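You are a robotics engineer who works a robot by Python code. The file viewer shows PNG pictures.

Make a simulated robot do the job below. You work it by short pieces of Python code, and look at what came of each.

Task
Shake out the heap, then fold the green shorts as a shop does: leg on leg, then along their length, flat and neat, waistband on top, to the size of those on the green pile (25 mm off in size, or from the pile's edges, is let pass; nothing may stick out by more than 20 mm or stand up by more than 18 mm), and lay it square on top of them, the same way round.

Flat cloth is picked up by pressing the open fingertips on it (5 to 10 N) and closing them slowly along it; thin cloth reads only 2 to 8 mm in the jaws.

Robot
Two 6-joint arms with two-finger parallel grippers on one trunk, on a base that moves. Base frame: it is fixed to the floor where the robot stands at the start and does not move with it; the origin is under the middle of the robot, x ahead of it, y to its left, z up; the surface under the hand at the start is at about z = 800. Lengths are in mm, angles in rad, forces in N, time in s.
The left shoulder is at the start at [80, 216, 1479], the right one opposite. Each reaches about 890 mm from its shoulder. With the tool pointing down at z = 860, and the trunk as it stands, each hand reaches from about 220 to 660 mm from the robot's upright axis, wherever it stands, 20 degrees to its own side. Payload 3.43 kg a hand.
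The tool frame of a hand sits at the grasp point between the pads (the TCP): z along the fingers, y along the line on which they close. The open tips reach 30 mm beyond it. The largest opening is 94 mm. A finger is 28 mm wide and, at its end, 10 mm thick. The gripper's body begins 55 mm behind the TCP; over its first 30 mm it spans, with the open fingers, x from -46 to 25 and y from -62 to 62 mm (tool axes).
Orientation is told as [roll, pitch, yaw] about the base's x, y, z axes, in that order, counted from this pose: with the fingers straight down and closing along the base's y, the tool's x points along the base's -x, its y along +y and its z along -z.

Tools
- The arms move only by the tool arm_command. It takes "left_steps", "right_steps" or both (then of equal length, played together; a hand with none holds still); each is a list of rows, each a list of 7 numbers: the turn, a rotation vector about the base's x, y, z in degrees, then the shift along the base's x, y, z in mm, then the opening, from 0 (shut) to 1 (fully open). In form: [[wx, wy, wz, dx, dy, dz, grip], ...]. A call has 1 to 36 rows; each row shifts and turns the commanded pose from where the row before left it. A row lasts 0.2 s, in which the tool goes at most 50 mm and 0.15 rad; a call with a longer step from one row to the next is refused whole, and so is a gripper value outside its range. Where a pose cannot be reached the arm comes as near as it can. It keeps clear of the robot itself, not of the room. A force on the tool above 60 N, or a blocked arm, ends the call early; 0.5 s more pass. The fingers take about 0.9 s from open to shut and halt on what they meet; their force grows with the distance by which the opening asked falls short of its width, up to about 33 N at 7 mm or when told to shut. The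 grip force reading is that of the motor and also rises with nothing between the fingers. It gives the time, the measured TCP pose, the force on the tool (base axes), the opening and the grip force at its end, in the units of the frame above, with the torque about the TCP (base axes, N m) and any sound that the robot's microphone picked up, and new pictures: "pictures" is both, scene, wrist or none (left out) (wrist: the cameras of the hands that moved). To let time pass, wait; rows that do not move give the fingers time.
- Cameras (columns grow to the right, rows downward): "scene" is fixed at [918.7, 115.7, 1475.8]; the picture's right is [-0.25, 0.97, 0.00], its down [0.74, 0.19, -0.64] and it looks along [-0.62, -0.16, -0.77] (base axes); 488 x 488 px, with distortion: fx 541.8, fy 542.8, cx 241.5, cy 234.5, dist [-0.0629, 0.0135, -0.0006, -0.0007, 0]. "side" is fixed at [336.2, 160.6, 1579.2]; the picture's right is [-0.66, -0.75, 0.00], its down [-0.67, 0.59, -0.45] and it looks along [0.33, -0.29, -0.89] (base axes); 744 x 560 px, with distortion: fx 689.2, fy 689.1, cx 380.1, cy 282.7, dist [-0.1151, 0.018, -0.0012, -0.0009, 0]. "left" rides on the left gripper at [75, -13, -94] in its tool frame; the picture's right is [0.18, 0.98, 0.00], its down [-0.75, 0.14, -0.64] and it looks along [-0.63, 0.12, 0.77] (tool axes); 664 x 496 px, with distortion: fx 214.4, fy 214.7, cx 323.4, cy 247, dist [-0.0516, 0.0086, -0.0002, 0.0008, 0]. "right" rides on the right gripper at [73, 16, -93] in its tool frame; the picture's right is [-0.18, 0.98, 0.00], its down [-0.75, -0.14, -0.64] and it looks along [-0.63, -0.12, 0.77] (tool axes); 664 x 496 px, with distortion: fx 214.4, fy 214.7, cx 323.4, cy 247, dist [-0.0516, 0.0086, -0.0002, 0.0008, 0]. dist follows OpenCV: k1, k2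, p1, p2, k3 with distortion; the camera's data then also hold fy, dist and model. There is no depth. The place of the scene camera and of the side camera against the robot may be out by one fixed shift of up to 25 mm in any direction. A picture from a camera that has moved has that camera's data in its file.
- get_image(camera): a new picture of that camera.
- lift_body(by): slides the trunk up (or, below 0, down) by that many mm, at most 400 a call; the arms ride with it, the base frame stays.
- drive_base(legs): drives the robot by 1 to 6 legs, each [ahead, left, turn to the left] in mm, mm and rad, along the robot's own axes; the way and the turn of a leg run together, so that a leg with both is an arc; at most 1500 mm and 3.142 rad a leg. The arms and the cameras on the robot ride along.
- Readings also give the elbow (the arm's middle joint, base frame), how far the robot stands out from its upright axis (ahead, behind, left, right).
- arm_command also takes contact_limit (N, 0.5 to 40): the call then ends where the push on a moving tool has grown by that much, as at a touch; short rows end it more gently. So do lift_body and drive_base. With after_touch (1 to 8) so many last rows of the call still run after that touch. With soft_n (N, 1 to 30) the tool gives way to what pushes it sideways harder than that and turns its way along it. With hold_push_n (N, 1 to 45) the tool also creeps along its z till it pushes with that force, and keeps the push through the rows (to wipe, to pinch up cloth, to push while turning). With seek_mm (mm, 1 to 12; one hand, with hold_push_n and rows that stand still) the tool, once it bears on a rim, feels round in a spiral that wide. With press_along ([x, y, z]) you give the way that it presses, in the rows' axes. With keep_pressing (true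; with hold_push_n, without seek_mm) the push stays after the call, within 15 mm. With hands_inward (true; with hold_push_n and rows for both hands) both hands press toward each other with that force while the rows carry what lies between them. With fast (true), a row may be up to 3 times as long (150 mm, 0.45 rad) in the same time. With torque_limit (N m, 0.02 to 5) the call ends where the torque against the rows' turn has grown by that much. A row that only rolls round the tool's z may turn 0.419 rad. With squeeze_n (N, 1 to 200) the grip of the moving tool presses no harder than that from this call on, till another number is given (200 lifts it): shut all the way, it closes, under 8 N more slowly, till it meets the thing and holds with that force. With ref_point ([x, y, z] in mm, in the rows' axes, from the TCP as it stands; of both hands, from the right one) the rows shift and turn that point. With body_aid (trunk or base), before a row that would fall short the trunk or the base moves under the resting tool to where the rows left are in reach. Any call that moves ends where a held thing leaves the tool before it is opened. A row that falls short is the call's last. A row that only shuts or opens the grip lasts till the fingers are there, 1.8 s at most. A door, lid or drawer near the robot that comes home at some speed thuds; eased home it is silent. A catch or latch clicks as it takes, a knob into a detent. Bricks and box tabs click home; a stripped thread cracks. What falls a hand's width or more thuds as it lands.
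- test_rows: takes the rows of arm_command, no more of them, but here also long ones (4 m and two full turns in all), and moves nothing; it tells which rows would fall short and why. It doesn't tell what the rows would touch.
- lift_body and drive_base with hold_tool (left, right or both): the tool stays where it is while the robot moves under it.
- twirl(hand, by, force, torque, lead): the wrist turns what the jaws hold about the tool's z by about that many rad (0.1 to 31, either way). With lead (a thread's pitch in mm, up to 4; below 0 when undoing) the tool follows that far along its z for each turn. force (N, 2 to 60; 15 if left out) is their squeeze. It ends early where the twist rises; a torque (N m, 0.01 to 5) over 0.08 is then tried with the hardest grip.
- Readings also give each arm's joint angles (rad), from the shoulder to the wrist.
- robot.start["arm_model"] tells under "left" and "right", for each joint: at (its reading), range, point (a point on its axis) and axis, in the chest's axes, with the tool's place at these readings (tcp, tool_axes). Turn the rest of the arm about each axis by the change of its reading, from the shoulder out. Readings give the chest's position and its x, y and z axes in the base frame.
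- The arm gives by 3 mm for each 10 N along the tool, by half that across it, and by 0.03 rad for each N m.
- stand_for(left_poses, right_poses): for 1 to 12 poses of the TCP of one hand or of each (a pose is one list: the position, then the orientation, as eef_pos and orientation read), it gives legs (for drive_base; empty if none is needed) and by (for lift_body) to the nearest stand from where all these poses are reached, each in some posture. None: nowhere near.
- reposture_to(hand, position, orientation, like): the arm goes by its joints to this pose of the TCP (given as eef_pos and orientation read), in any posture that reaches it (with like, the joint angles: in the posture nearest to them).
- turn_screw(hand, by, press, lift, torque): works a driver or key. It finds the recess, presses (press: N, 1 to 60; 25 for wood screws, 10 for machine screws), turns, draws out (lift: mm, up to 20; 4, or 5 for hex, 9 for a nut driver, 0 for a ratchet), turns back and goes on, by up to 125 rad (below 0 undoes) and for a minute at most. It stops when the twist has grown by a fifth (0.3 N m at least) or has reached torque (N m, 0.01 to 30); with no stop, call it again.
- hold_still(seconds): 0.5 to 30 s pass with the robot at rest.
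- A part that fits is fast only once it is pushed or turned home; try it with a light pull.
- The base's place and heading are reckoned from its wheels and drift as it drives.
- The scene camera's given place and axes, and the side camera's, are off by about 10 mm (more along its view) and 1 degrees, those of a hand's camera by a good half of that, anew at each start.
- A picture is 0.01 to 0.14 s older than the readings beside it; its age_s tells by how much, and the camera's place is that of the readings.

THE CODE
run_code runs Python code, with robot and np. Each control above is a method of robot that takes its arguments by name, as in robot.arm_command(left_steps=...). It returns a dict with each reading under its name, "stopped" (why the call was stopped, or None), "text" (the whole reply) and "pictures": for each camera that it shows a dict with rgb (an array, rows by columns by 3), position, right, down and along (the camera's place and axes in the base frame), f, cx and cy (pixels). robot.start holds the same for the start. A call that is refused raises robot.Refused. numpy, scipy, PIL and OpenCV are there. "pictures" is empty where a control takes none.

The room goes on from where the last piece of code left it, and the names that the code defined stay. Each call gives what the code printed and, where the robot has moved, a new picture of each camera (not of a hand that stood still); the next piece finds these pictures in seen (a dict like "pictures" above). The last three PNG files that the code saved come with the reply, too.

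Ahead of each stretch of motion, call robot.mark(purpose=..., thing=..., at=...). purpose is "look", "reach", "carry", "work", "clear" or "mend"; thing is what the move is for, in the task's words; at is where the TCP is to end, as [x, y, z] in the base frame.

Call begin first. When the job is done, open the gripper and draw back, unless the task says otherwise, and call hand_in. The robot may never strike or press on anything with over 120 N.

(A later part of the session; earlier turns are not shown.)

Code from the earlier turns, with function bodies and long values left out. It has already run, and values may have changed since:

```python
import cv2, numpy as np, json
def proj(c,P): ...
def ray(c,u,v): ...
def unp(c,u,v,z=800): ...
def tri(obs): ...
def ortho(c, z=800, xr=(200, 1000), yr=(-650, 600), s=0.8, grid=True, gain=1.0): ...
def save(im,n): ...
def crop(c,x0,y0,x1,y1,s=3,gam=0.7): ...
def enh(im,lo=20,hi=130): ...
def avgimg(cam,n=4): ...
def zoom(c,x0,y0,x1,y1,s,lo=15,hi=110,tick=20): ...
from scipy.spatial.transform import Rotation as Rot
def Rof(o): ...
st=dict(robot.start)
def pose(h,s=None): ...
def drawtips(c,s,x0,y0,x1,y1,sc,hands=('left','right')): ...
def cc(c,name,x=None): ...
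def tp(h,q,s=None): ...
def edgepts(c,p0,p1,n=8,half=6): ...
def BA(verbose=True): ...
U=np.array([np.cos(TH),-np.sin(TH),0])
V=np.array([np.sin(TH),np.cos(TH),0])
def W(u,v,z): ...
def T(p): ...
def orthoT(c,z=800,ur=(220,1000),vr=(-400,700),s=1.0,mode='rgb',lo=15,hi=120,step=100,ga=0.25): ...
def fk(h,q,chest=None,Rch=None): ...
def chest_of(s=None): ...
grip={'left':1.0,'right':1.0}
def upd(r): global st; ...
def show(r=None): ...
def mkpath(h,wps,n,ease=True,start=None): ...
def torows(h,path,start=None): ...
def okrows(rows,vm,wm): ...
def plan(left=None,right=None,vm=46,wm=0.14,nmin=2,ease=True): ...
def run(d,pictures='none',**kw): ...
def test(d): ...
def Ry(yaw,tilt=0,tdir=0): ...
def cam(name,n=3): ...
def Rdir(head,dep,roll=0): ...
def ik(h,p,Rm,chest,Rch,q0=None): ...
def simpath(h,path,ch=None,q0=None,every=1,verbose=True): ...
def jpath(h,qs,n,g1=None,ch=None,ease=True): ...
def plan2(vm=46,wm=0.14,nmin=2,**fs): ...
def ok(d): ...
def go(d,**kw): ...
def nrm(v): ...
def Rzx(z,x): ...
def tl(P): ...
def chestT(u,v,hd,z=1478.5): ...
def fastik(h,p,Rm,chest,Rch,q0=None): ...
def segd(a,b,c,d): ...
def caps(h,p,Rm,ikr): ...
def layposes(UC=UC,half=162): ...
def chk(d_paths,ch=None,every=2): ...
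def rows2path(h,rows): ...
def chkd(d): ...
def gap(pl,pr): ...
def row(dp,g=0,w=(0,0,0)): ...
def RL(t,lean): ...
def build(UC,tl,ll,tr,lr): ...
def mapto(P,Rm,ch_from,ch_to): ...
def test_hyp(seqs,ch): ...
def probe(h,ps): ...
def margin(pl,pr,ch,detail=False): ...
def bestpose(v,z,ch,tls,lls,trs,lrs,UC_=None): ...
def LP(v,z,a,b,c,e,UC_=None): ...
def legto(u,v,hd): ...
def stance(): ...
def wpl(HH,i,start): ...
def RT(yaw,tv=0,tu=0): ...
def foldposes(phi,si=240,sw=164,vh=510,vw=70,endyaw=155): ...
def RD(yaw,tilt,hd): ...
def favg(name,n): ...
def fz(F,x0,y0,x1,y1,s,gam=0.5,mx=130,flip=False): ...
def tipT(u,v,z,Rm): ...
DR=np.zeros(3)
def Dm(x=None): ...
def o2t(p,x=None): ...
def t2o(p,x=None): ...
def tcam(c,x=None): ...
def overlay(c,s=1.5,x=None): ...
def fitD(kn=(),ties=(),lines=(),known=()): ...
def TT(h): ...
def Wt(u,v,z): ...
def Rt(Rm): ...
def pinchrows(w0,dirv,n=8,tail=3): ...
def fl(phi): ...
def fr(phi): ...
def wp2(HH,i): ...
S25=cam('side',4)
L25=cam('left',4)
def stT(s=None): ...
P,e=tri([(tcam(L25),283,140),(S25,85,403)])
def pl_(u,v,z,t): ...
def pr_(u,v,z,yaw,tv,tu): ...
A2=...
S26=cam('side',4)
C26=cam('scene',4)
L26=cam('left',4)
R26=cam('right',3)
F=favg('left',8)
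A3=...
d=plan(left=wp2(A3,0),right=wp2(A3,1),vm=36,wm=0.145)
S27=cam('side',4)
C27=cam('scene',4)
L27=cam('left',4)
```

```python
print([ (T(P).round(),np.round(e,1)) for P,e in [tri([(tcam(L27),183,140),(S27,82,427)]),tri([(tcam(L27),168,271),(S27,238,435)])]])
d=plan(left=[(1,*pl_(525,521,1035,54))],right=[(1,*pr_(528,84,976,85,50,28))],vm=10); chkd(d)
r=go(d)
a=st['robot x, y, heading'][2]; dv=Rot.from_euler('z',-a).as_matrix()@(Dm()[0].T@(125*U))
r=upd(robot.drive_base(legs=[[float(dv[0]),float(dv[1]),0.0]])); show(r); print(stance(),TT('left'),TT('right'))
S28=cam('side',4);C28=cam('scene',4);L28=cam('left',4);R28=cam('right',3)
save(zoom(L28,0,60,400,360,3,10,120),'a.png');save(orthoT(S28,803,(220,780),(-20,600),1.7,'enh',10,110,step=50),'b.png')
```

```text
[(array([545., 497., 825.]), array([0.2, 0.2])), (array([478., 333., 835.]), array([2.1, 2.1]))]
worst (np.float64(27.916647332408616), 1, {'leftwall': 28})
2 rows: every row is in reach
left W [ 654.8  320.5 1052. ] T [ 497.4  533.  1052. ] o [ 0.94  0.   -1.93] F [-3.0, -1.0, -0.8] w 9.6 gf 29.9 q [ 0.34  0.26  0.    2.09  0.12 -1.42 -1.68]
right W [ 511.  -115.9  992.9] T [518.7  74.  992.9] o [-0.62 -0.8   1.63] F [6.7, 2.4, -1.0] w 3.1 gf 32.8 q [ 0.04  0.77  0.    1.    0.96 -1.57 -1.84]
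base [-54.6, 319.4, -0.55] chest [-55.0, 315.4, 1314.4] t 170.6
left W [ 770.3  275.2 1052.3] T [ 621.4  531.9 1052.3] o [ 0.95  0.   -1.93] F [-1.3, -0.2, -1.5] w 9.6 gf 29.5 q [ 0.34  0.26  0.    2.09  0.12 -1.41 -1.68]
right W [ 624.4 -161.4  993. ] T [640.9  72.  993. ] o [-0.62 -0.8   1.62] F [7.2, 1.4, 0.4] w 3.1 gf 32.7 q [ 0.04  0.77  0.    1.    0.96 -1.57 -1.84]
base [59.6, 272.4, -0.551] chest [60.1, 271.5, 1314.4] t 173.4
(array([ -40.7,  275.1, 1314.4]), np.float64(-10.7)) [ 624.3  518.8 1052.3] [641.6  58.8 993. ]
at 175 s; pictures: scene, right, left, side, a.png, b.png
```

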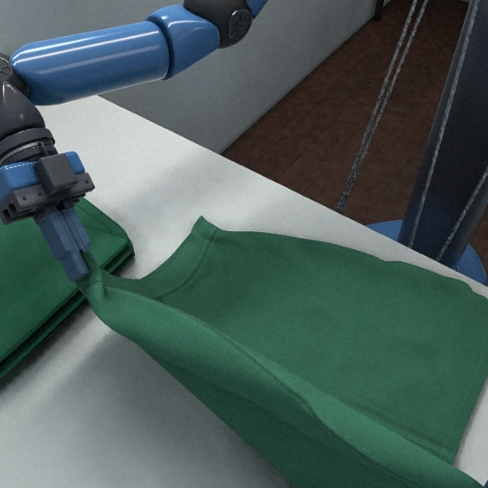

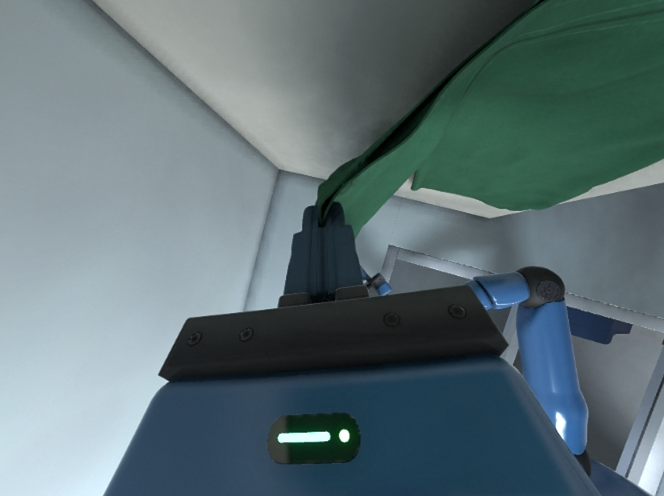

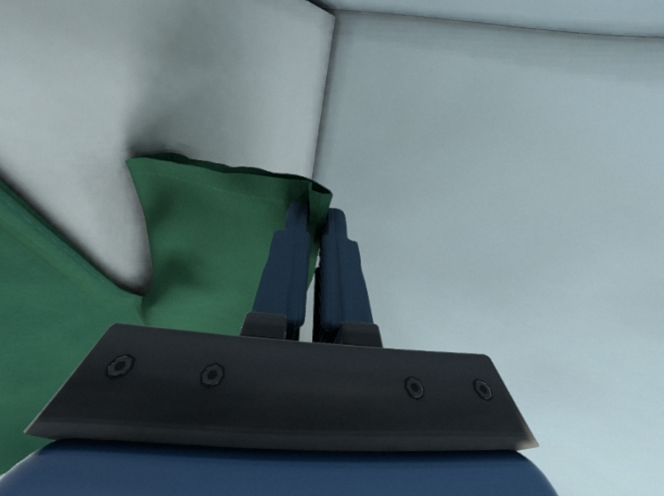

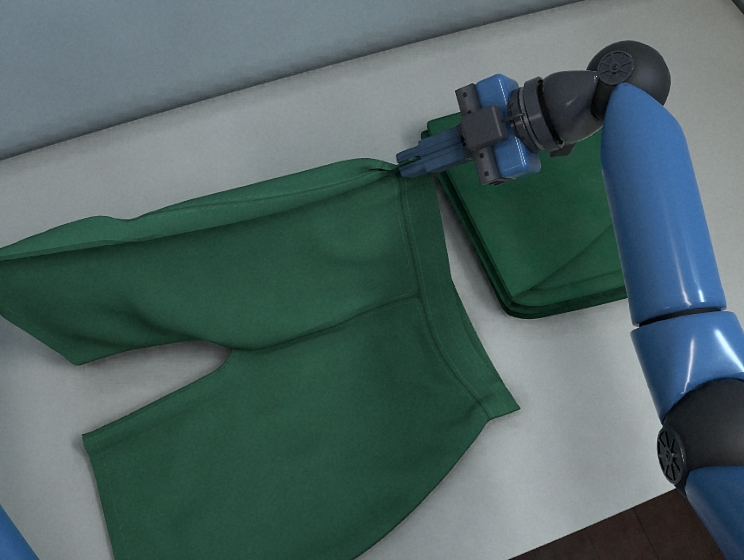

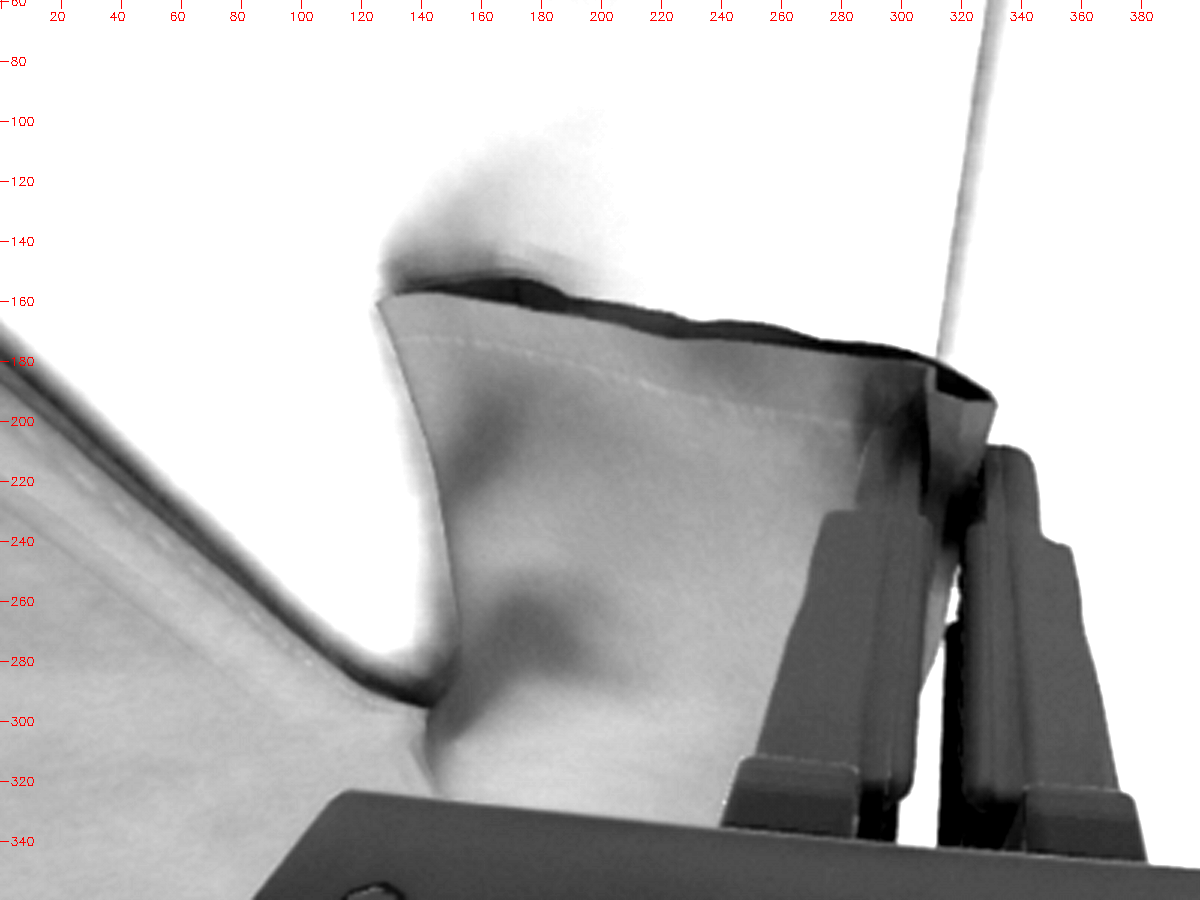

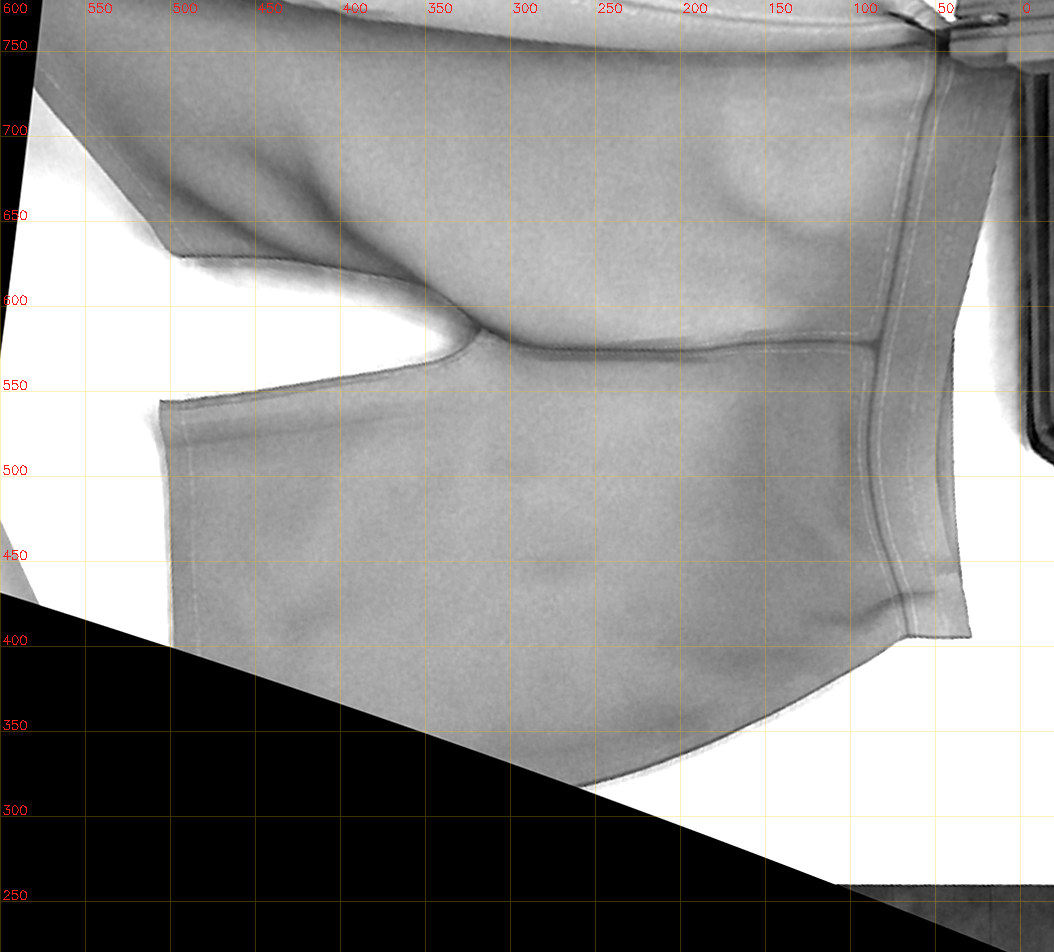

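```python
print(T(o2t(tp('left',(0,0,30)))),T(o2t(tp('right',(0,0,30)))))
a=st['robot x, y, heading'][2]; dv=Rot.from_euler('z',-a).as_matrix()@(Dm()[0].T@(-80*U-28*V))
robot.mark(purpose='work',thing='fold the green shorts leg on leg',at=pl_(342,472,826,24)[0].tolist())
r=upd(robot.drive_base(legs=[[float(dv[0]),float(dv[1]),0.0]])); show(r); print(stance())
print(T(o2t(tp('left',(0,0,30)))),T(o2t(tp('right',(0,0,30)))))
S29=cam('side',4);C29=cam('scene',4);L29=cam('left',4);R29=cam('right',3)
save(zoom(L29,0,60,400,360,3,10,120),'a.png');save(orthoT(S29,803,(220,780),(-20,600),1.7,'enh',10,110,step=50),'b.png')
save(np.hstack([drawtips(S29,stT(),400,180,520,280,4.5),drawtips(C29,stT(),70,170,190,270,4.5)]),'c.png')
```

```text
[ 648.68  518.91 1034.8 ] [650.63  81.89 976.04]
left W [ 684.7  275.6 1052.3] T [ 541.3  501.7 1052.3] o [ 0.95  0.   -1.93] F [-2.9, 0.2, -0.3] w 9.6 gf 29.6 q [ 0.34  0.26  0.    2.09  0.12 -1.41 -1.68]
right W [ 539.  -160.1  992.8] T [560.6  42.7 992.8] o [-0.62 -0.8   1.63] F [6.9, -0.8, -1.2] w 3.1 gf 33.0 q [ 0.04  0.77  0.    1.    0.96 -1.57 -1.84]
base [-24.1, 270.2, -0.555] chest [-25.1, 272.6, 1314.5] t 176.3
(array([-120.7,  245.7, 1314.5]), np.float64(-10.73))
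[ 568.43  489.11 1034.8 ] [570.26  53.02 975.87]
at 179 s; pictures: scene, right, left, side, a.png, b.png, c.png
```

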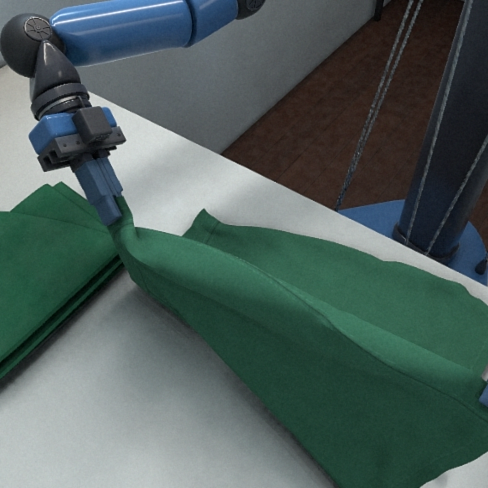

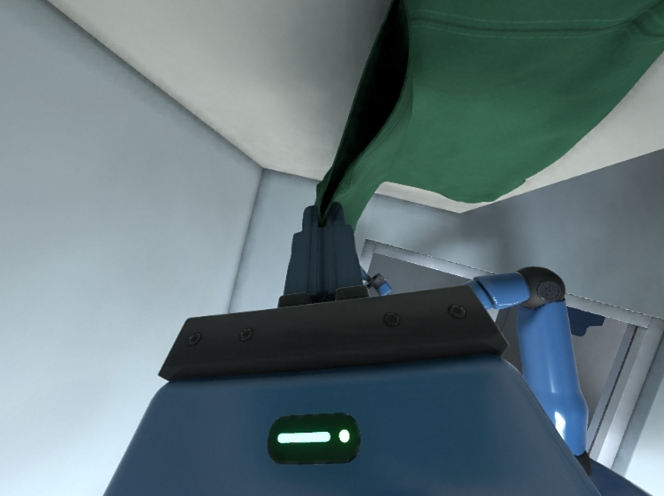

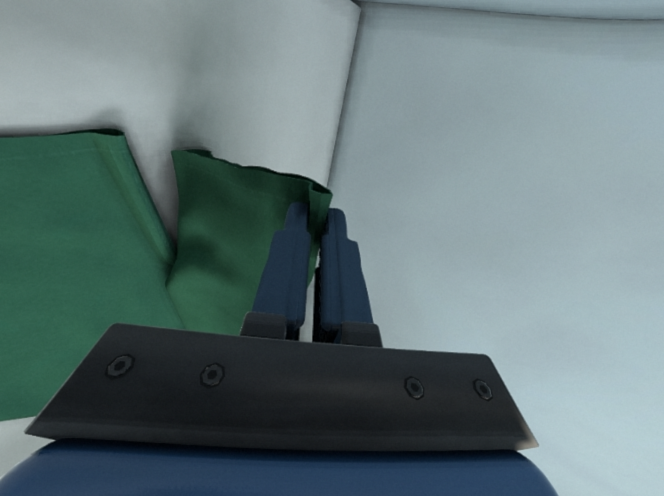

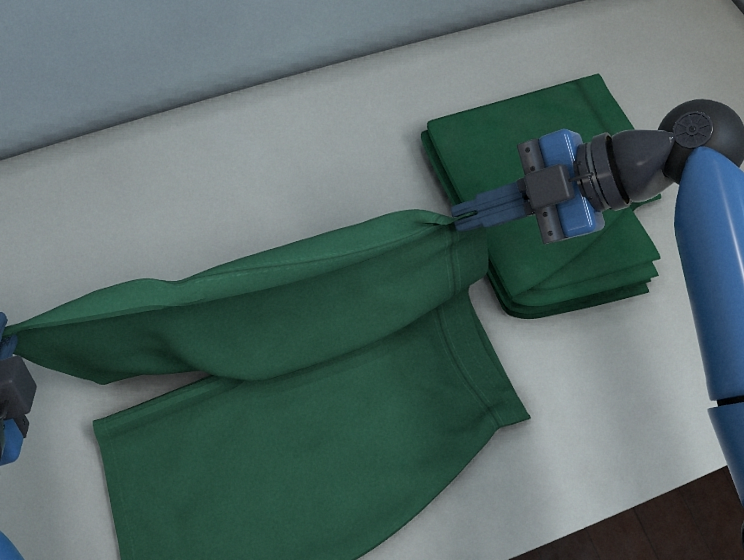

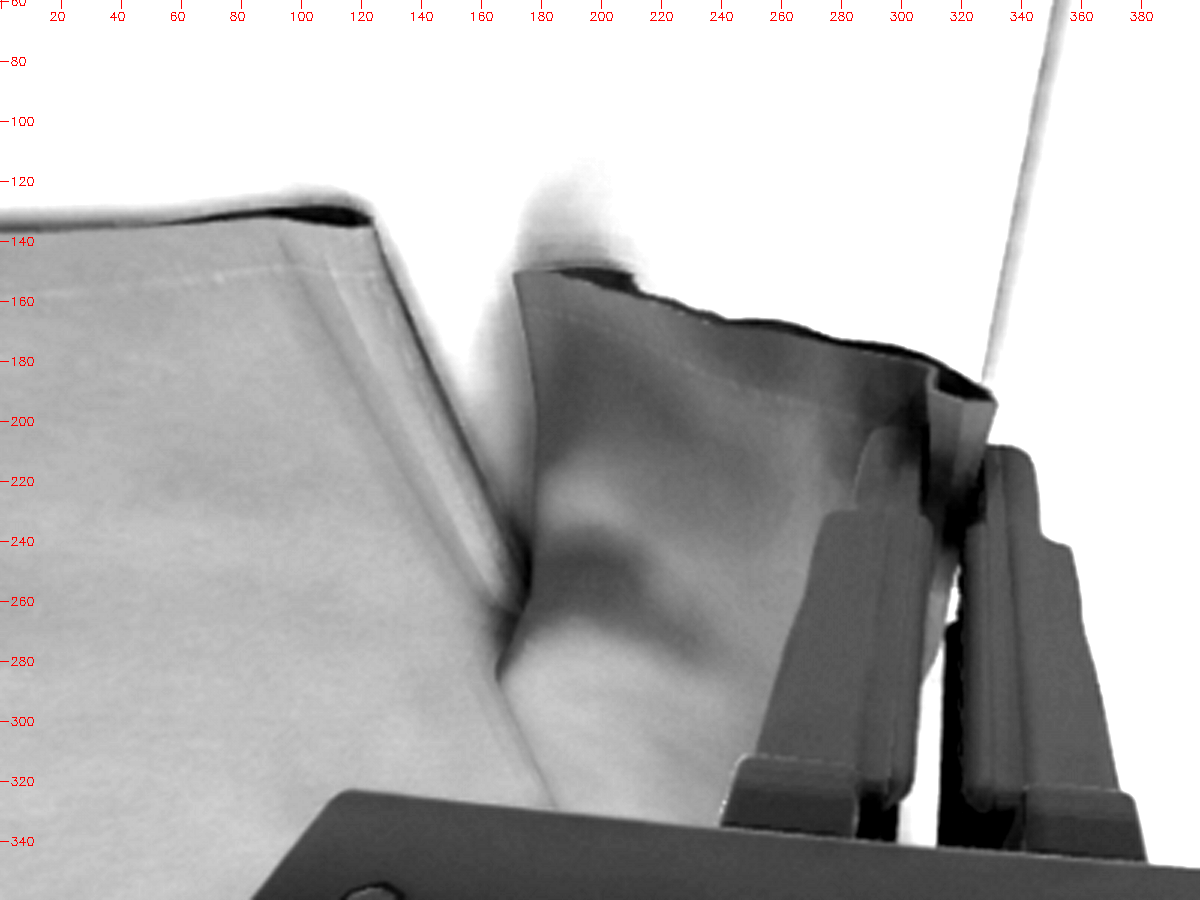

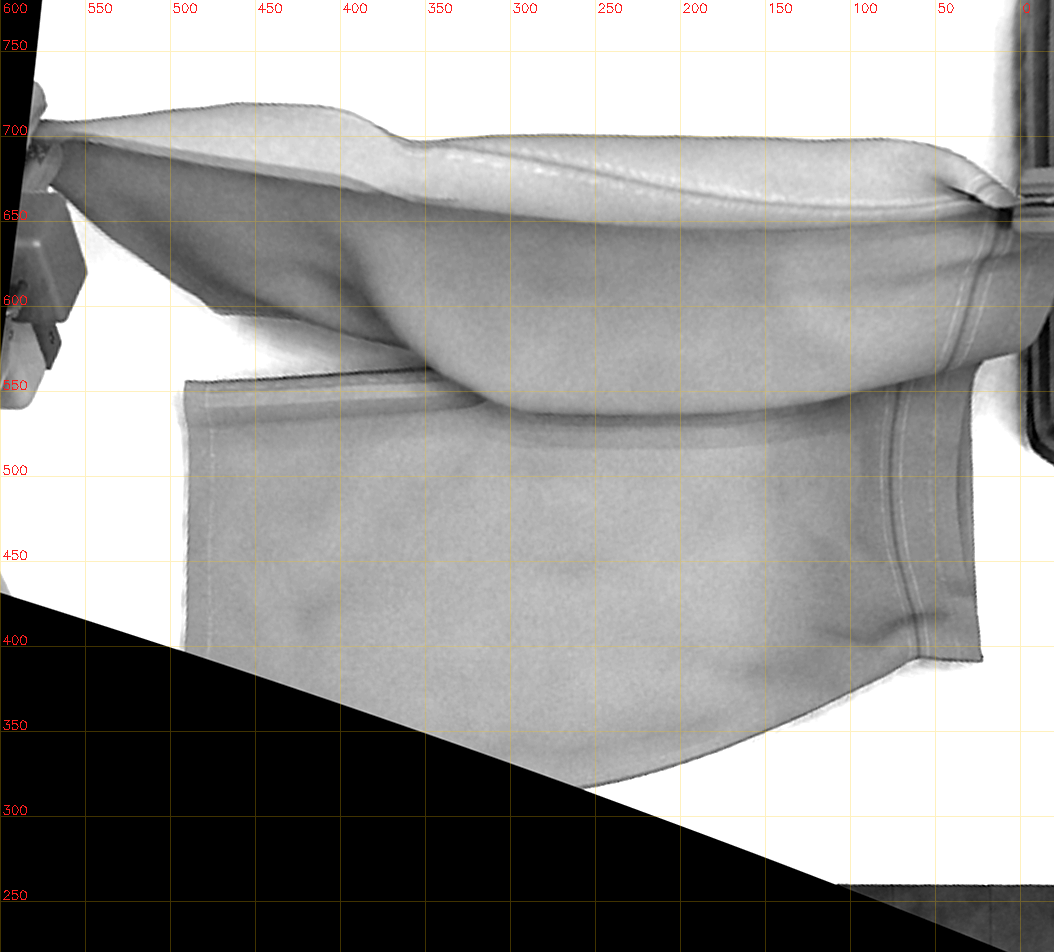

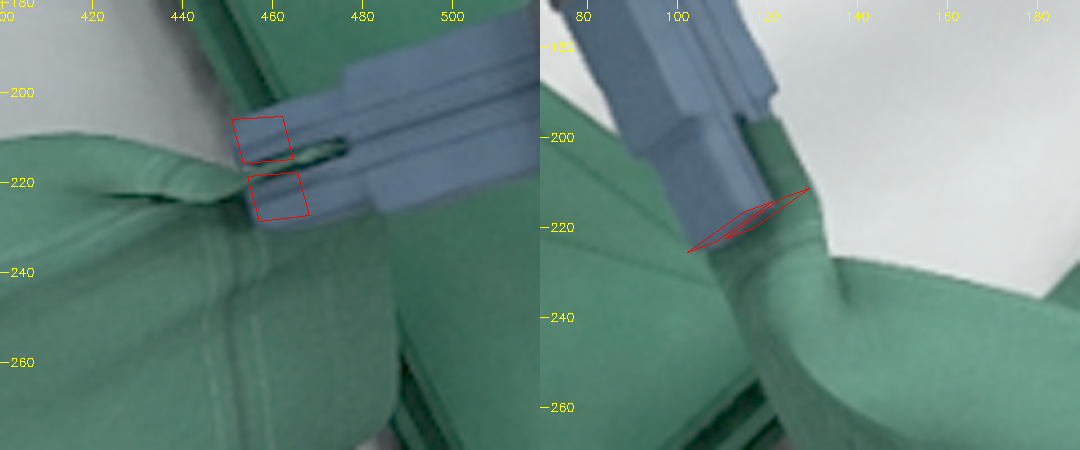

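```python
FR=[(0.07,0.89),(0.30,0.72),(0.56,0.52),(0.79,0.30),(0.94,0.12),(1,0)]
A4=[]
for k,(a,b) in enumerate(FR):
    A4.append((pl_(568-214*a,489-23*min(1,a*1.6+.1),826+209*b,np.interp(a,[0,.3,.8,1],[52,47,31,24])),
               pr_(570-157*a,53-11*min(1,a*1.6+.1),826+150*b,85+68*(1-b),np.interp(a,[0,1],[50,33]),np.interp(a,[0,1],[27,8]))))
print([round(np.linalg.norm(a[0]+30*a[1][:,2]-b[0]-30*b[1][:,2])) for a,b in A4])
d=plan(left=wp2(A4,0),right=wp2(A4,1),vm=26,wm=0.13); chkd(d)
r=go(d)
S30=cam('side',4);C30=cam('scene',4);L30=cam('left',4);R30=cam('right',3)
save(orthoT(S30,808,(220,680),(-20,600),1.7,'enh',10,110,step=50),'a.png');save(orthoT(C30,808,(220,680),(-20,600),1.7,'enh',10,140,step=50),'b.png')
save(fz(favg('left',5),190,130,520,270,3.6,0.8,130,True),'c.png')
```

```text
[437, 432, 427, 427, 428, 428]
worst (np.float64(10.75270773782026), 19, {'lefttab': 50, 'leftcol0': 11, 'rightj6': 38})
20 rows: every row is in reach
left W [487.8 325.9 853.1] T [339.4 478.5 853.1] o [ 0.42 -0.   -1.93] F [0.8, 1.8, 1.0] w 9.9 gf 30.6 q [ 0.32 -0.23  0.    2.2   0.06 -1.55 -1.69]
right W [ 396.1 -110.4  851.3] T [409.4  38.2 851.3] o [-0.58 -0.12  2.39] F [8.7, -4.3, 0.0] w 3.1 gf 32.9 q [ 0.01  0.35  0.    1.44  0.6  -1.75 -2.79]
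base [-23.6, 270.1, -0.555] chest [-24.5, 272.7, 1314.4] t 183.0
at 183 s; pictures: scene, right, left, side, a.png, b.png, c.png
```

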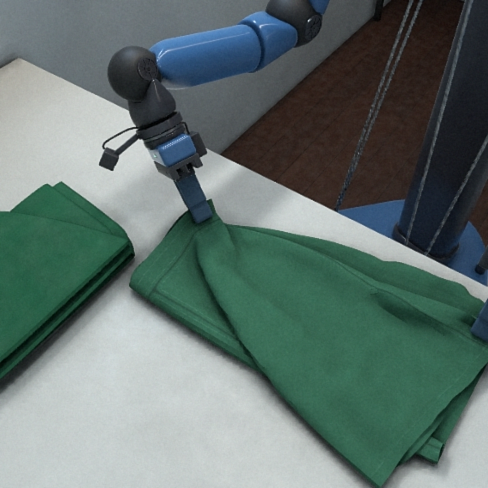

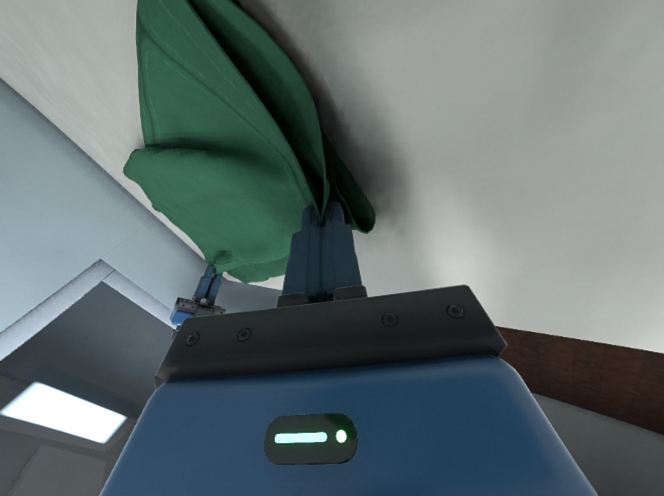

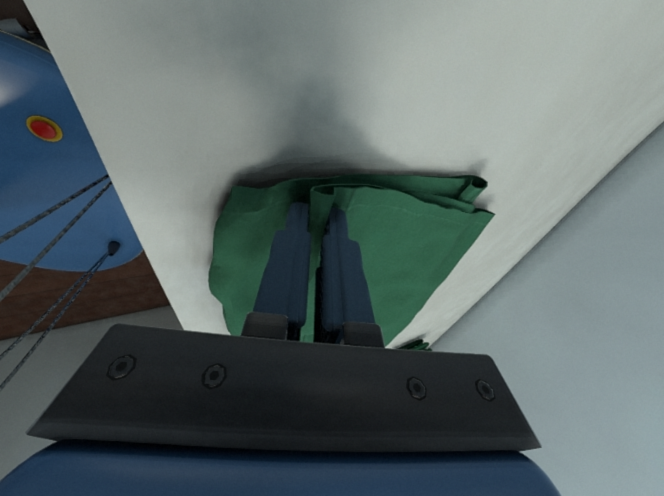

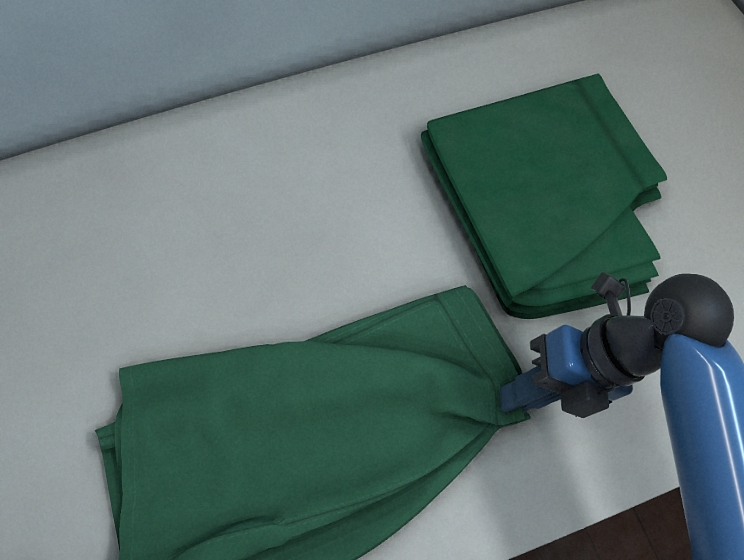

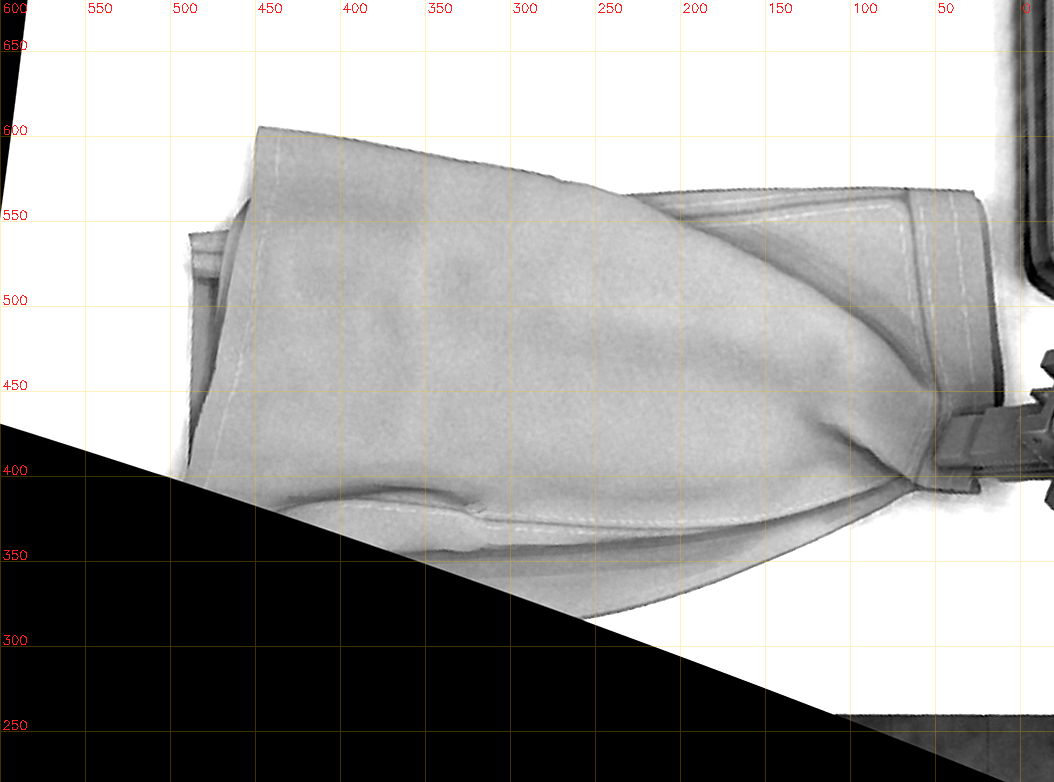

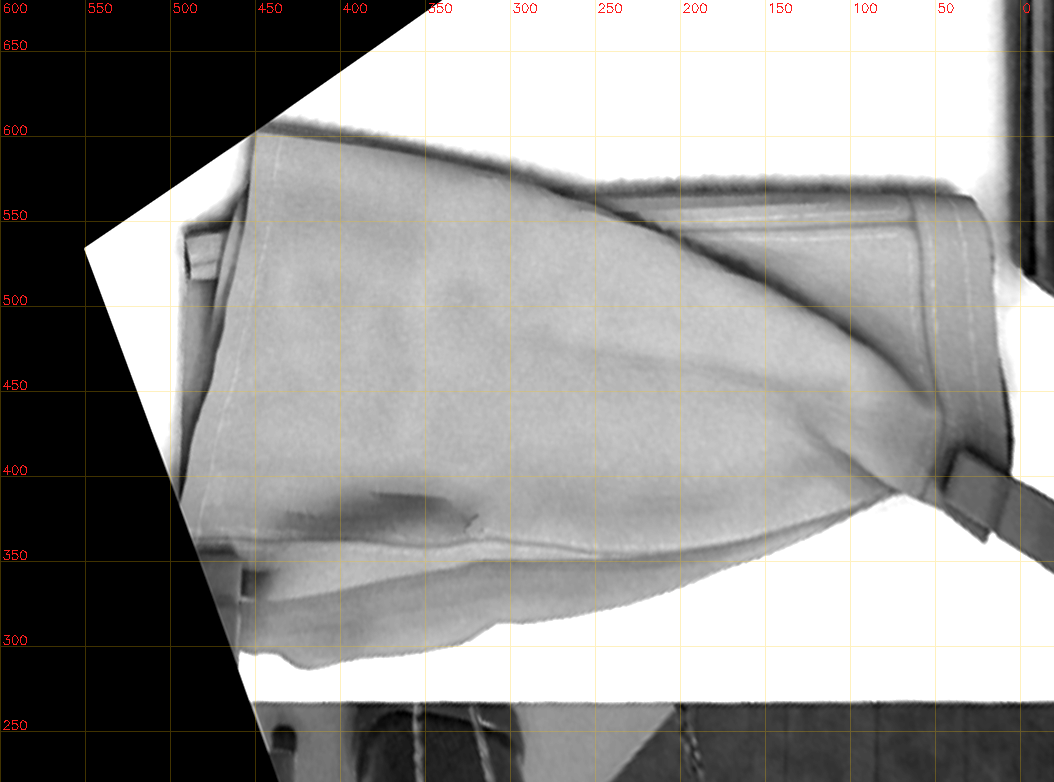

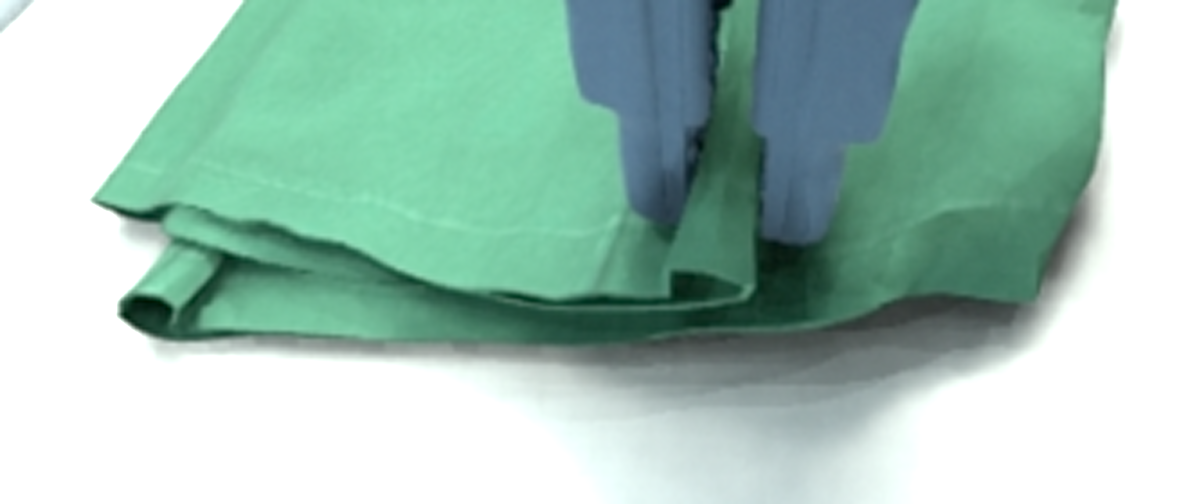

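```python
A5=[(pl_(362,470,890,31),pr_(425,42,862,137,37,12)),(pl_(425,470,975,43),pr_(470,41,915,112,43,20)),(pl_(510,470,1048,52),pr_(535,40,960,92,46,30)),(pl_(585,470,1074,56),pr_(585,40,974,80,44,39)),(pl_(662,470,1064,57),pr_(630,40,968,70,40,46))]
print([round(np.linalg.norm(a[0]+30*a[1][:,2]-b[0]-30*b[1][:,2])) for a,b in A5])
robot.mark(purpose='mend',thing='lay the upper leg of the green shorts anew, without the pleat',at=A5[-1][0][0].tolist())
d=plan(left=wp2(A5,0),right=wp2(A5,1),vm=36,wm=0.14); chkd(d)
r=go(d)
S31=cam('side',4);C31=cam('scene',4);L31=cam('left',4);R31=cam('right',3)
save(zoom(L31,0,60,400,360,3,10,120),'a.png');save(orthoT(S31,803,(220,780),(-20,600),1.7,'enh',10,110,step=50),'b.png')
```

```text
[434, 436, 440, 441, 442]
worst (np.float64(8.821032665451781), 2, {'leftcol0': 9, 'rightj5': 44})
21 rows: every row is in reach
left W [ 765.1  223.5 1080.2] T [ 635.   481.7 1080.2] o [ 0.99  0.   -1.93] F [-2.6, 0.6, -0.3] w 9.6 gf 29.4 q [ 0.27  0.49  0.    1.8   0.06 -1.3  -1.63]
right W [ 585.9 -186.6  983.3] T [613.9  34.7 983.3] o [-0.78 -0.73  1.48] F [7.1, 0.1, 0.3] w 3.1 gf 33.3 q [ 0.01  0.76  0.    0.98  0.89 -1.25 -1.81]
base [-26.3, 273.0, -0.551] chest [-24.0, 272.6, 1314.4] t 187.7
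at 189 s; pictures: scene, right, left, side, a.png, b.png
```

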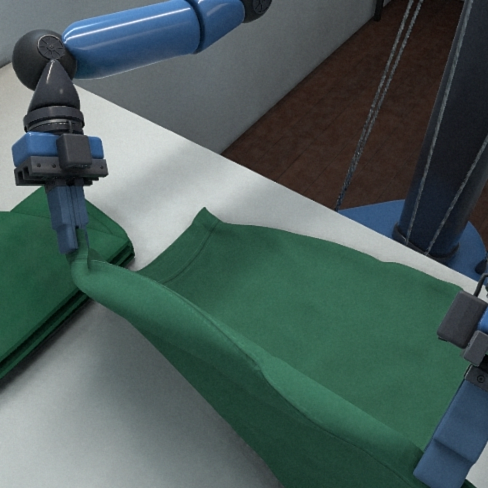

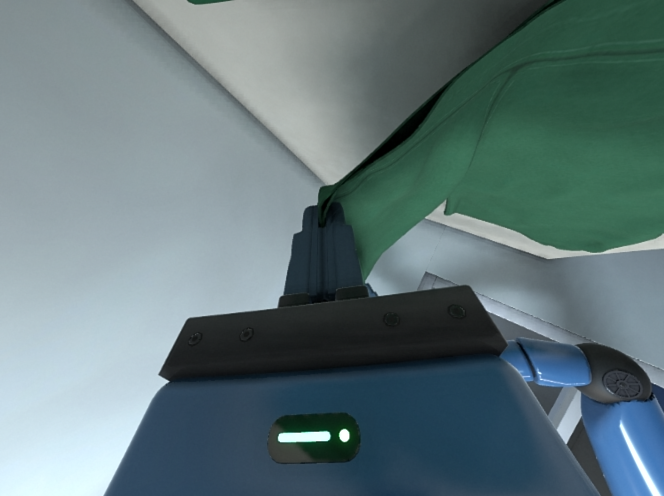

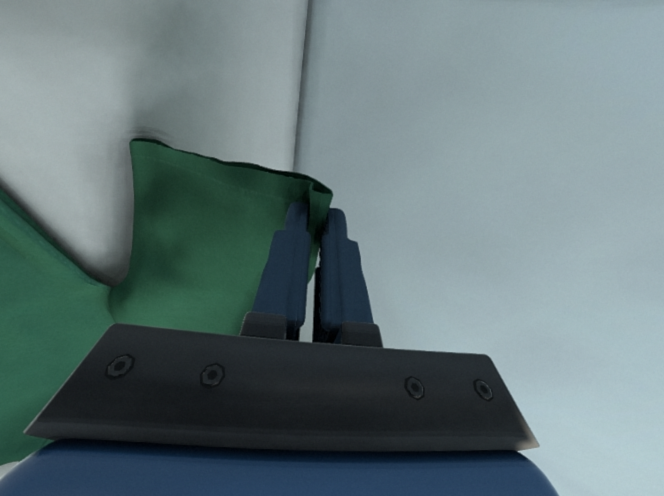

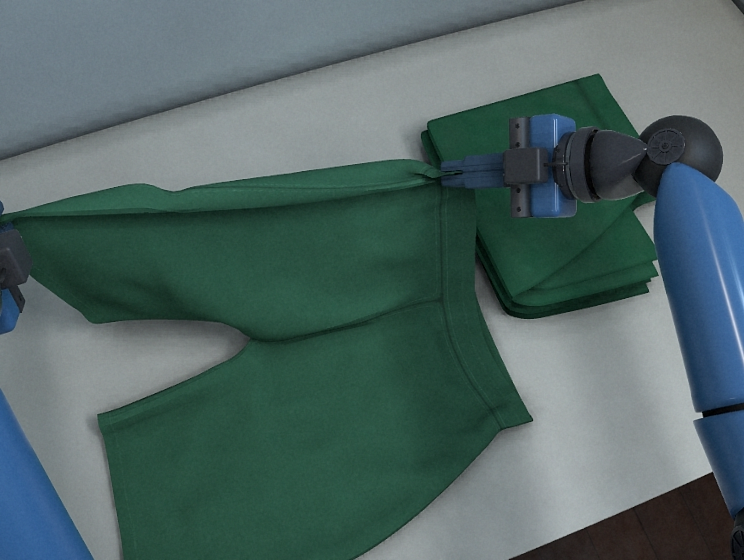

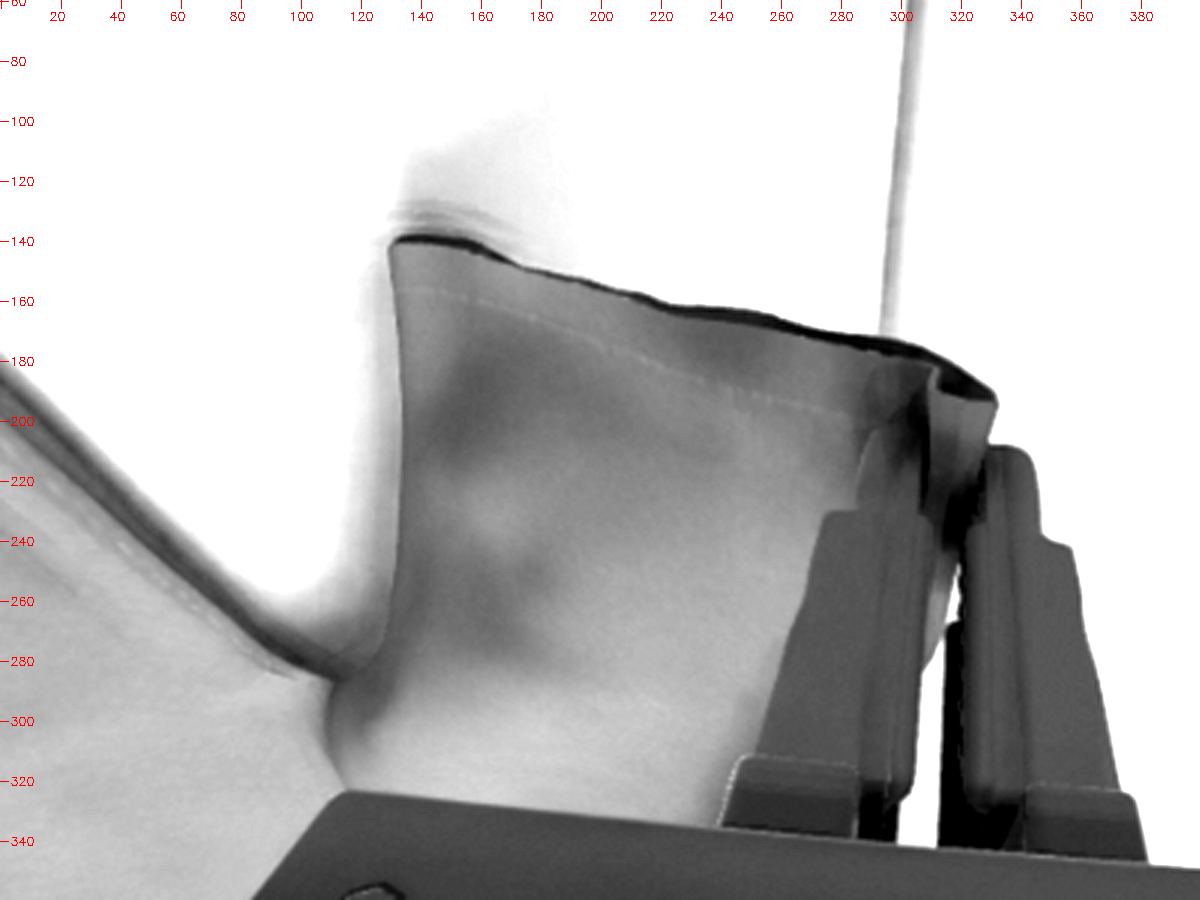

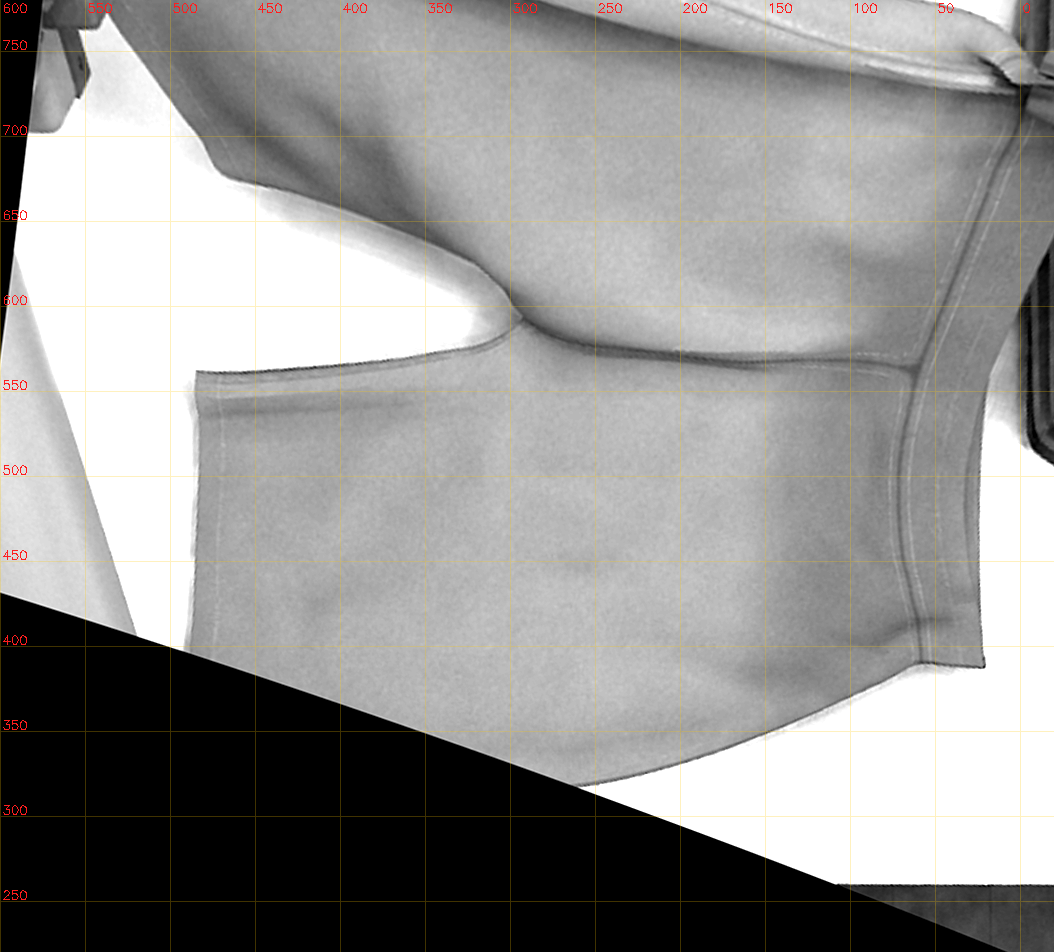

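```python
print(stance(), grip)
cs=cam('scene',3); cd=cam('side',3)
save(cs['rgb'],'a.png'); save(cd['rgb'],'b.png')
```

```text
(array([-119.7,  246.1, 1314.4]), np.float64(-10.72)) {'left': 0.0, 'right': 0.0}
at 189 s; pictures: a.png, b.png
```

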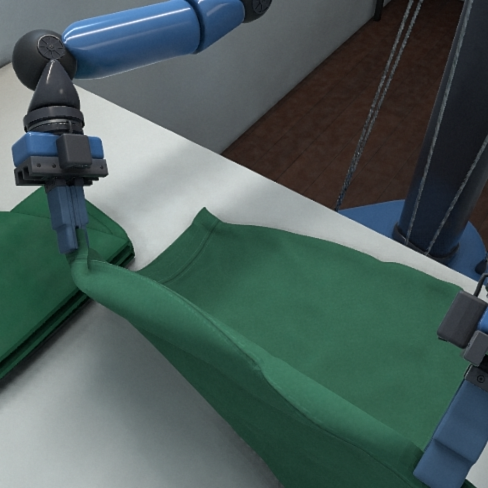

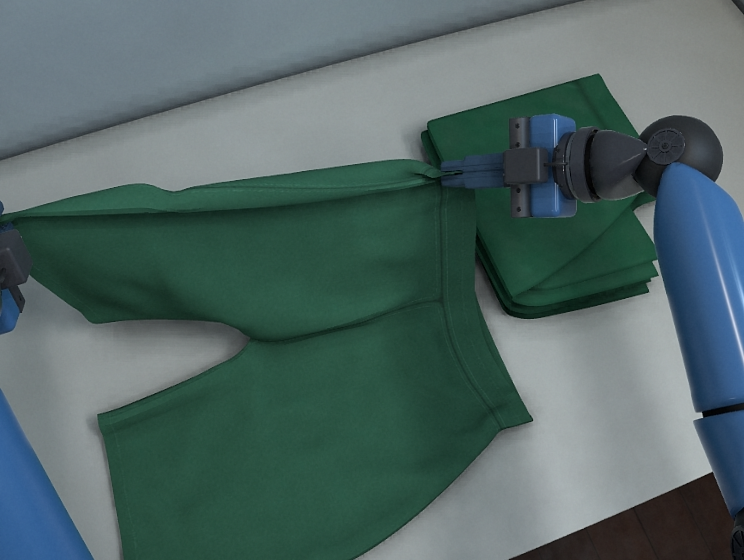

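```python
print(DR)
for h in ('left','right'):
    p,Rm=pose(h); print(h,TT(h), np.round(T(p),1))
save(orthoT(cd,803,(260,900),(-350,600),1.0,'enh'),'a.png')
cl=tcam(cam('left',3)); cr=tcam(cam('right',3))
save(cl['rgb'],'b.png'); save(cr['rgb'],'c.png')
```

```text
[ -3.29 -12.37  -0.  ]
left [ 637.7  468.6 1080.2] [ 635.   481.7 1080.2]
right [614.5  21.7 983.3] [613.9  34.7 983.3]
at 189 s; pictures: a.png, b.png, c.png
```

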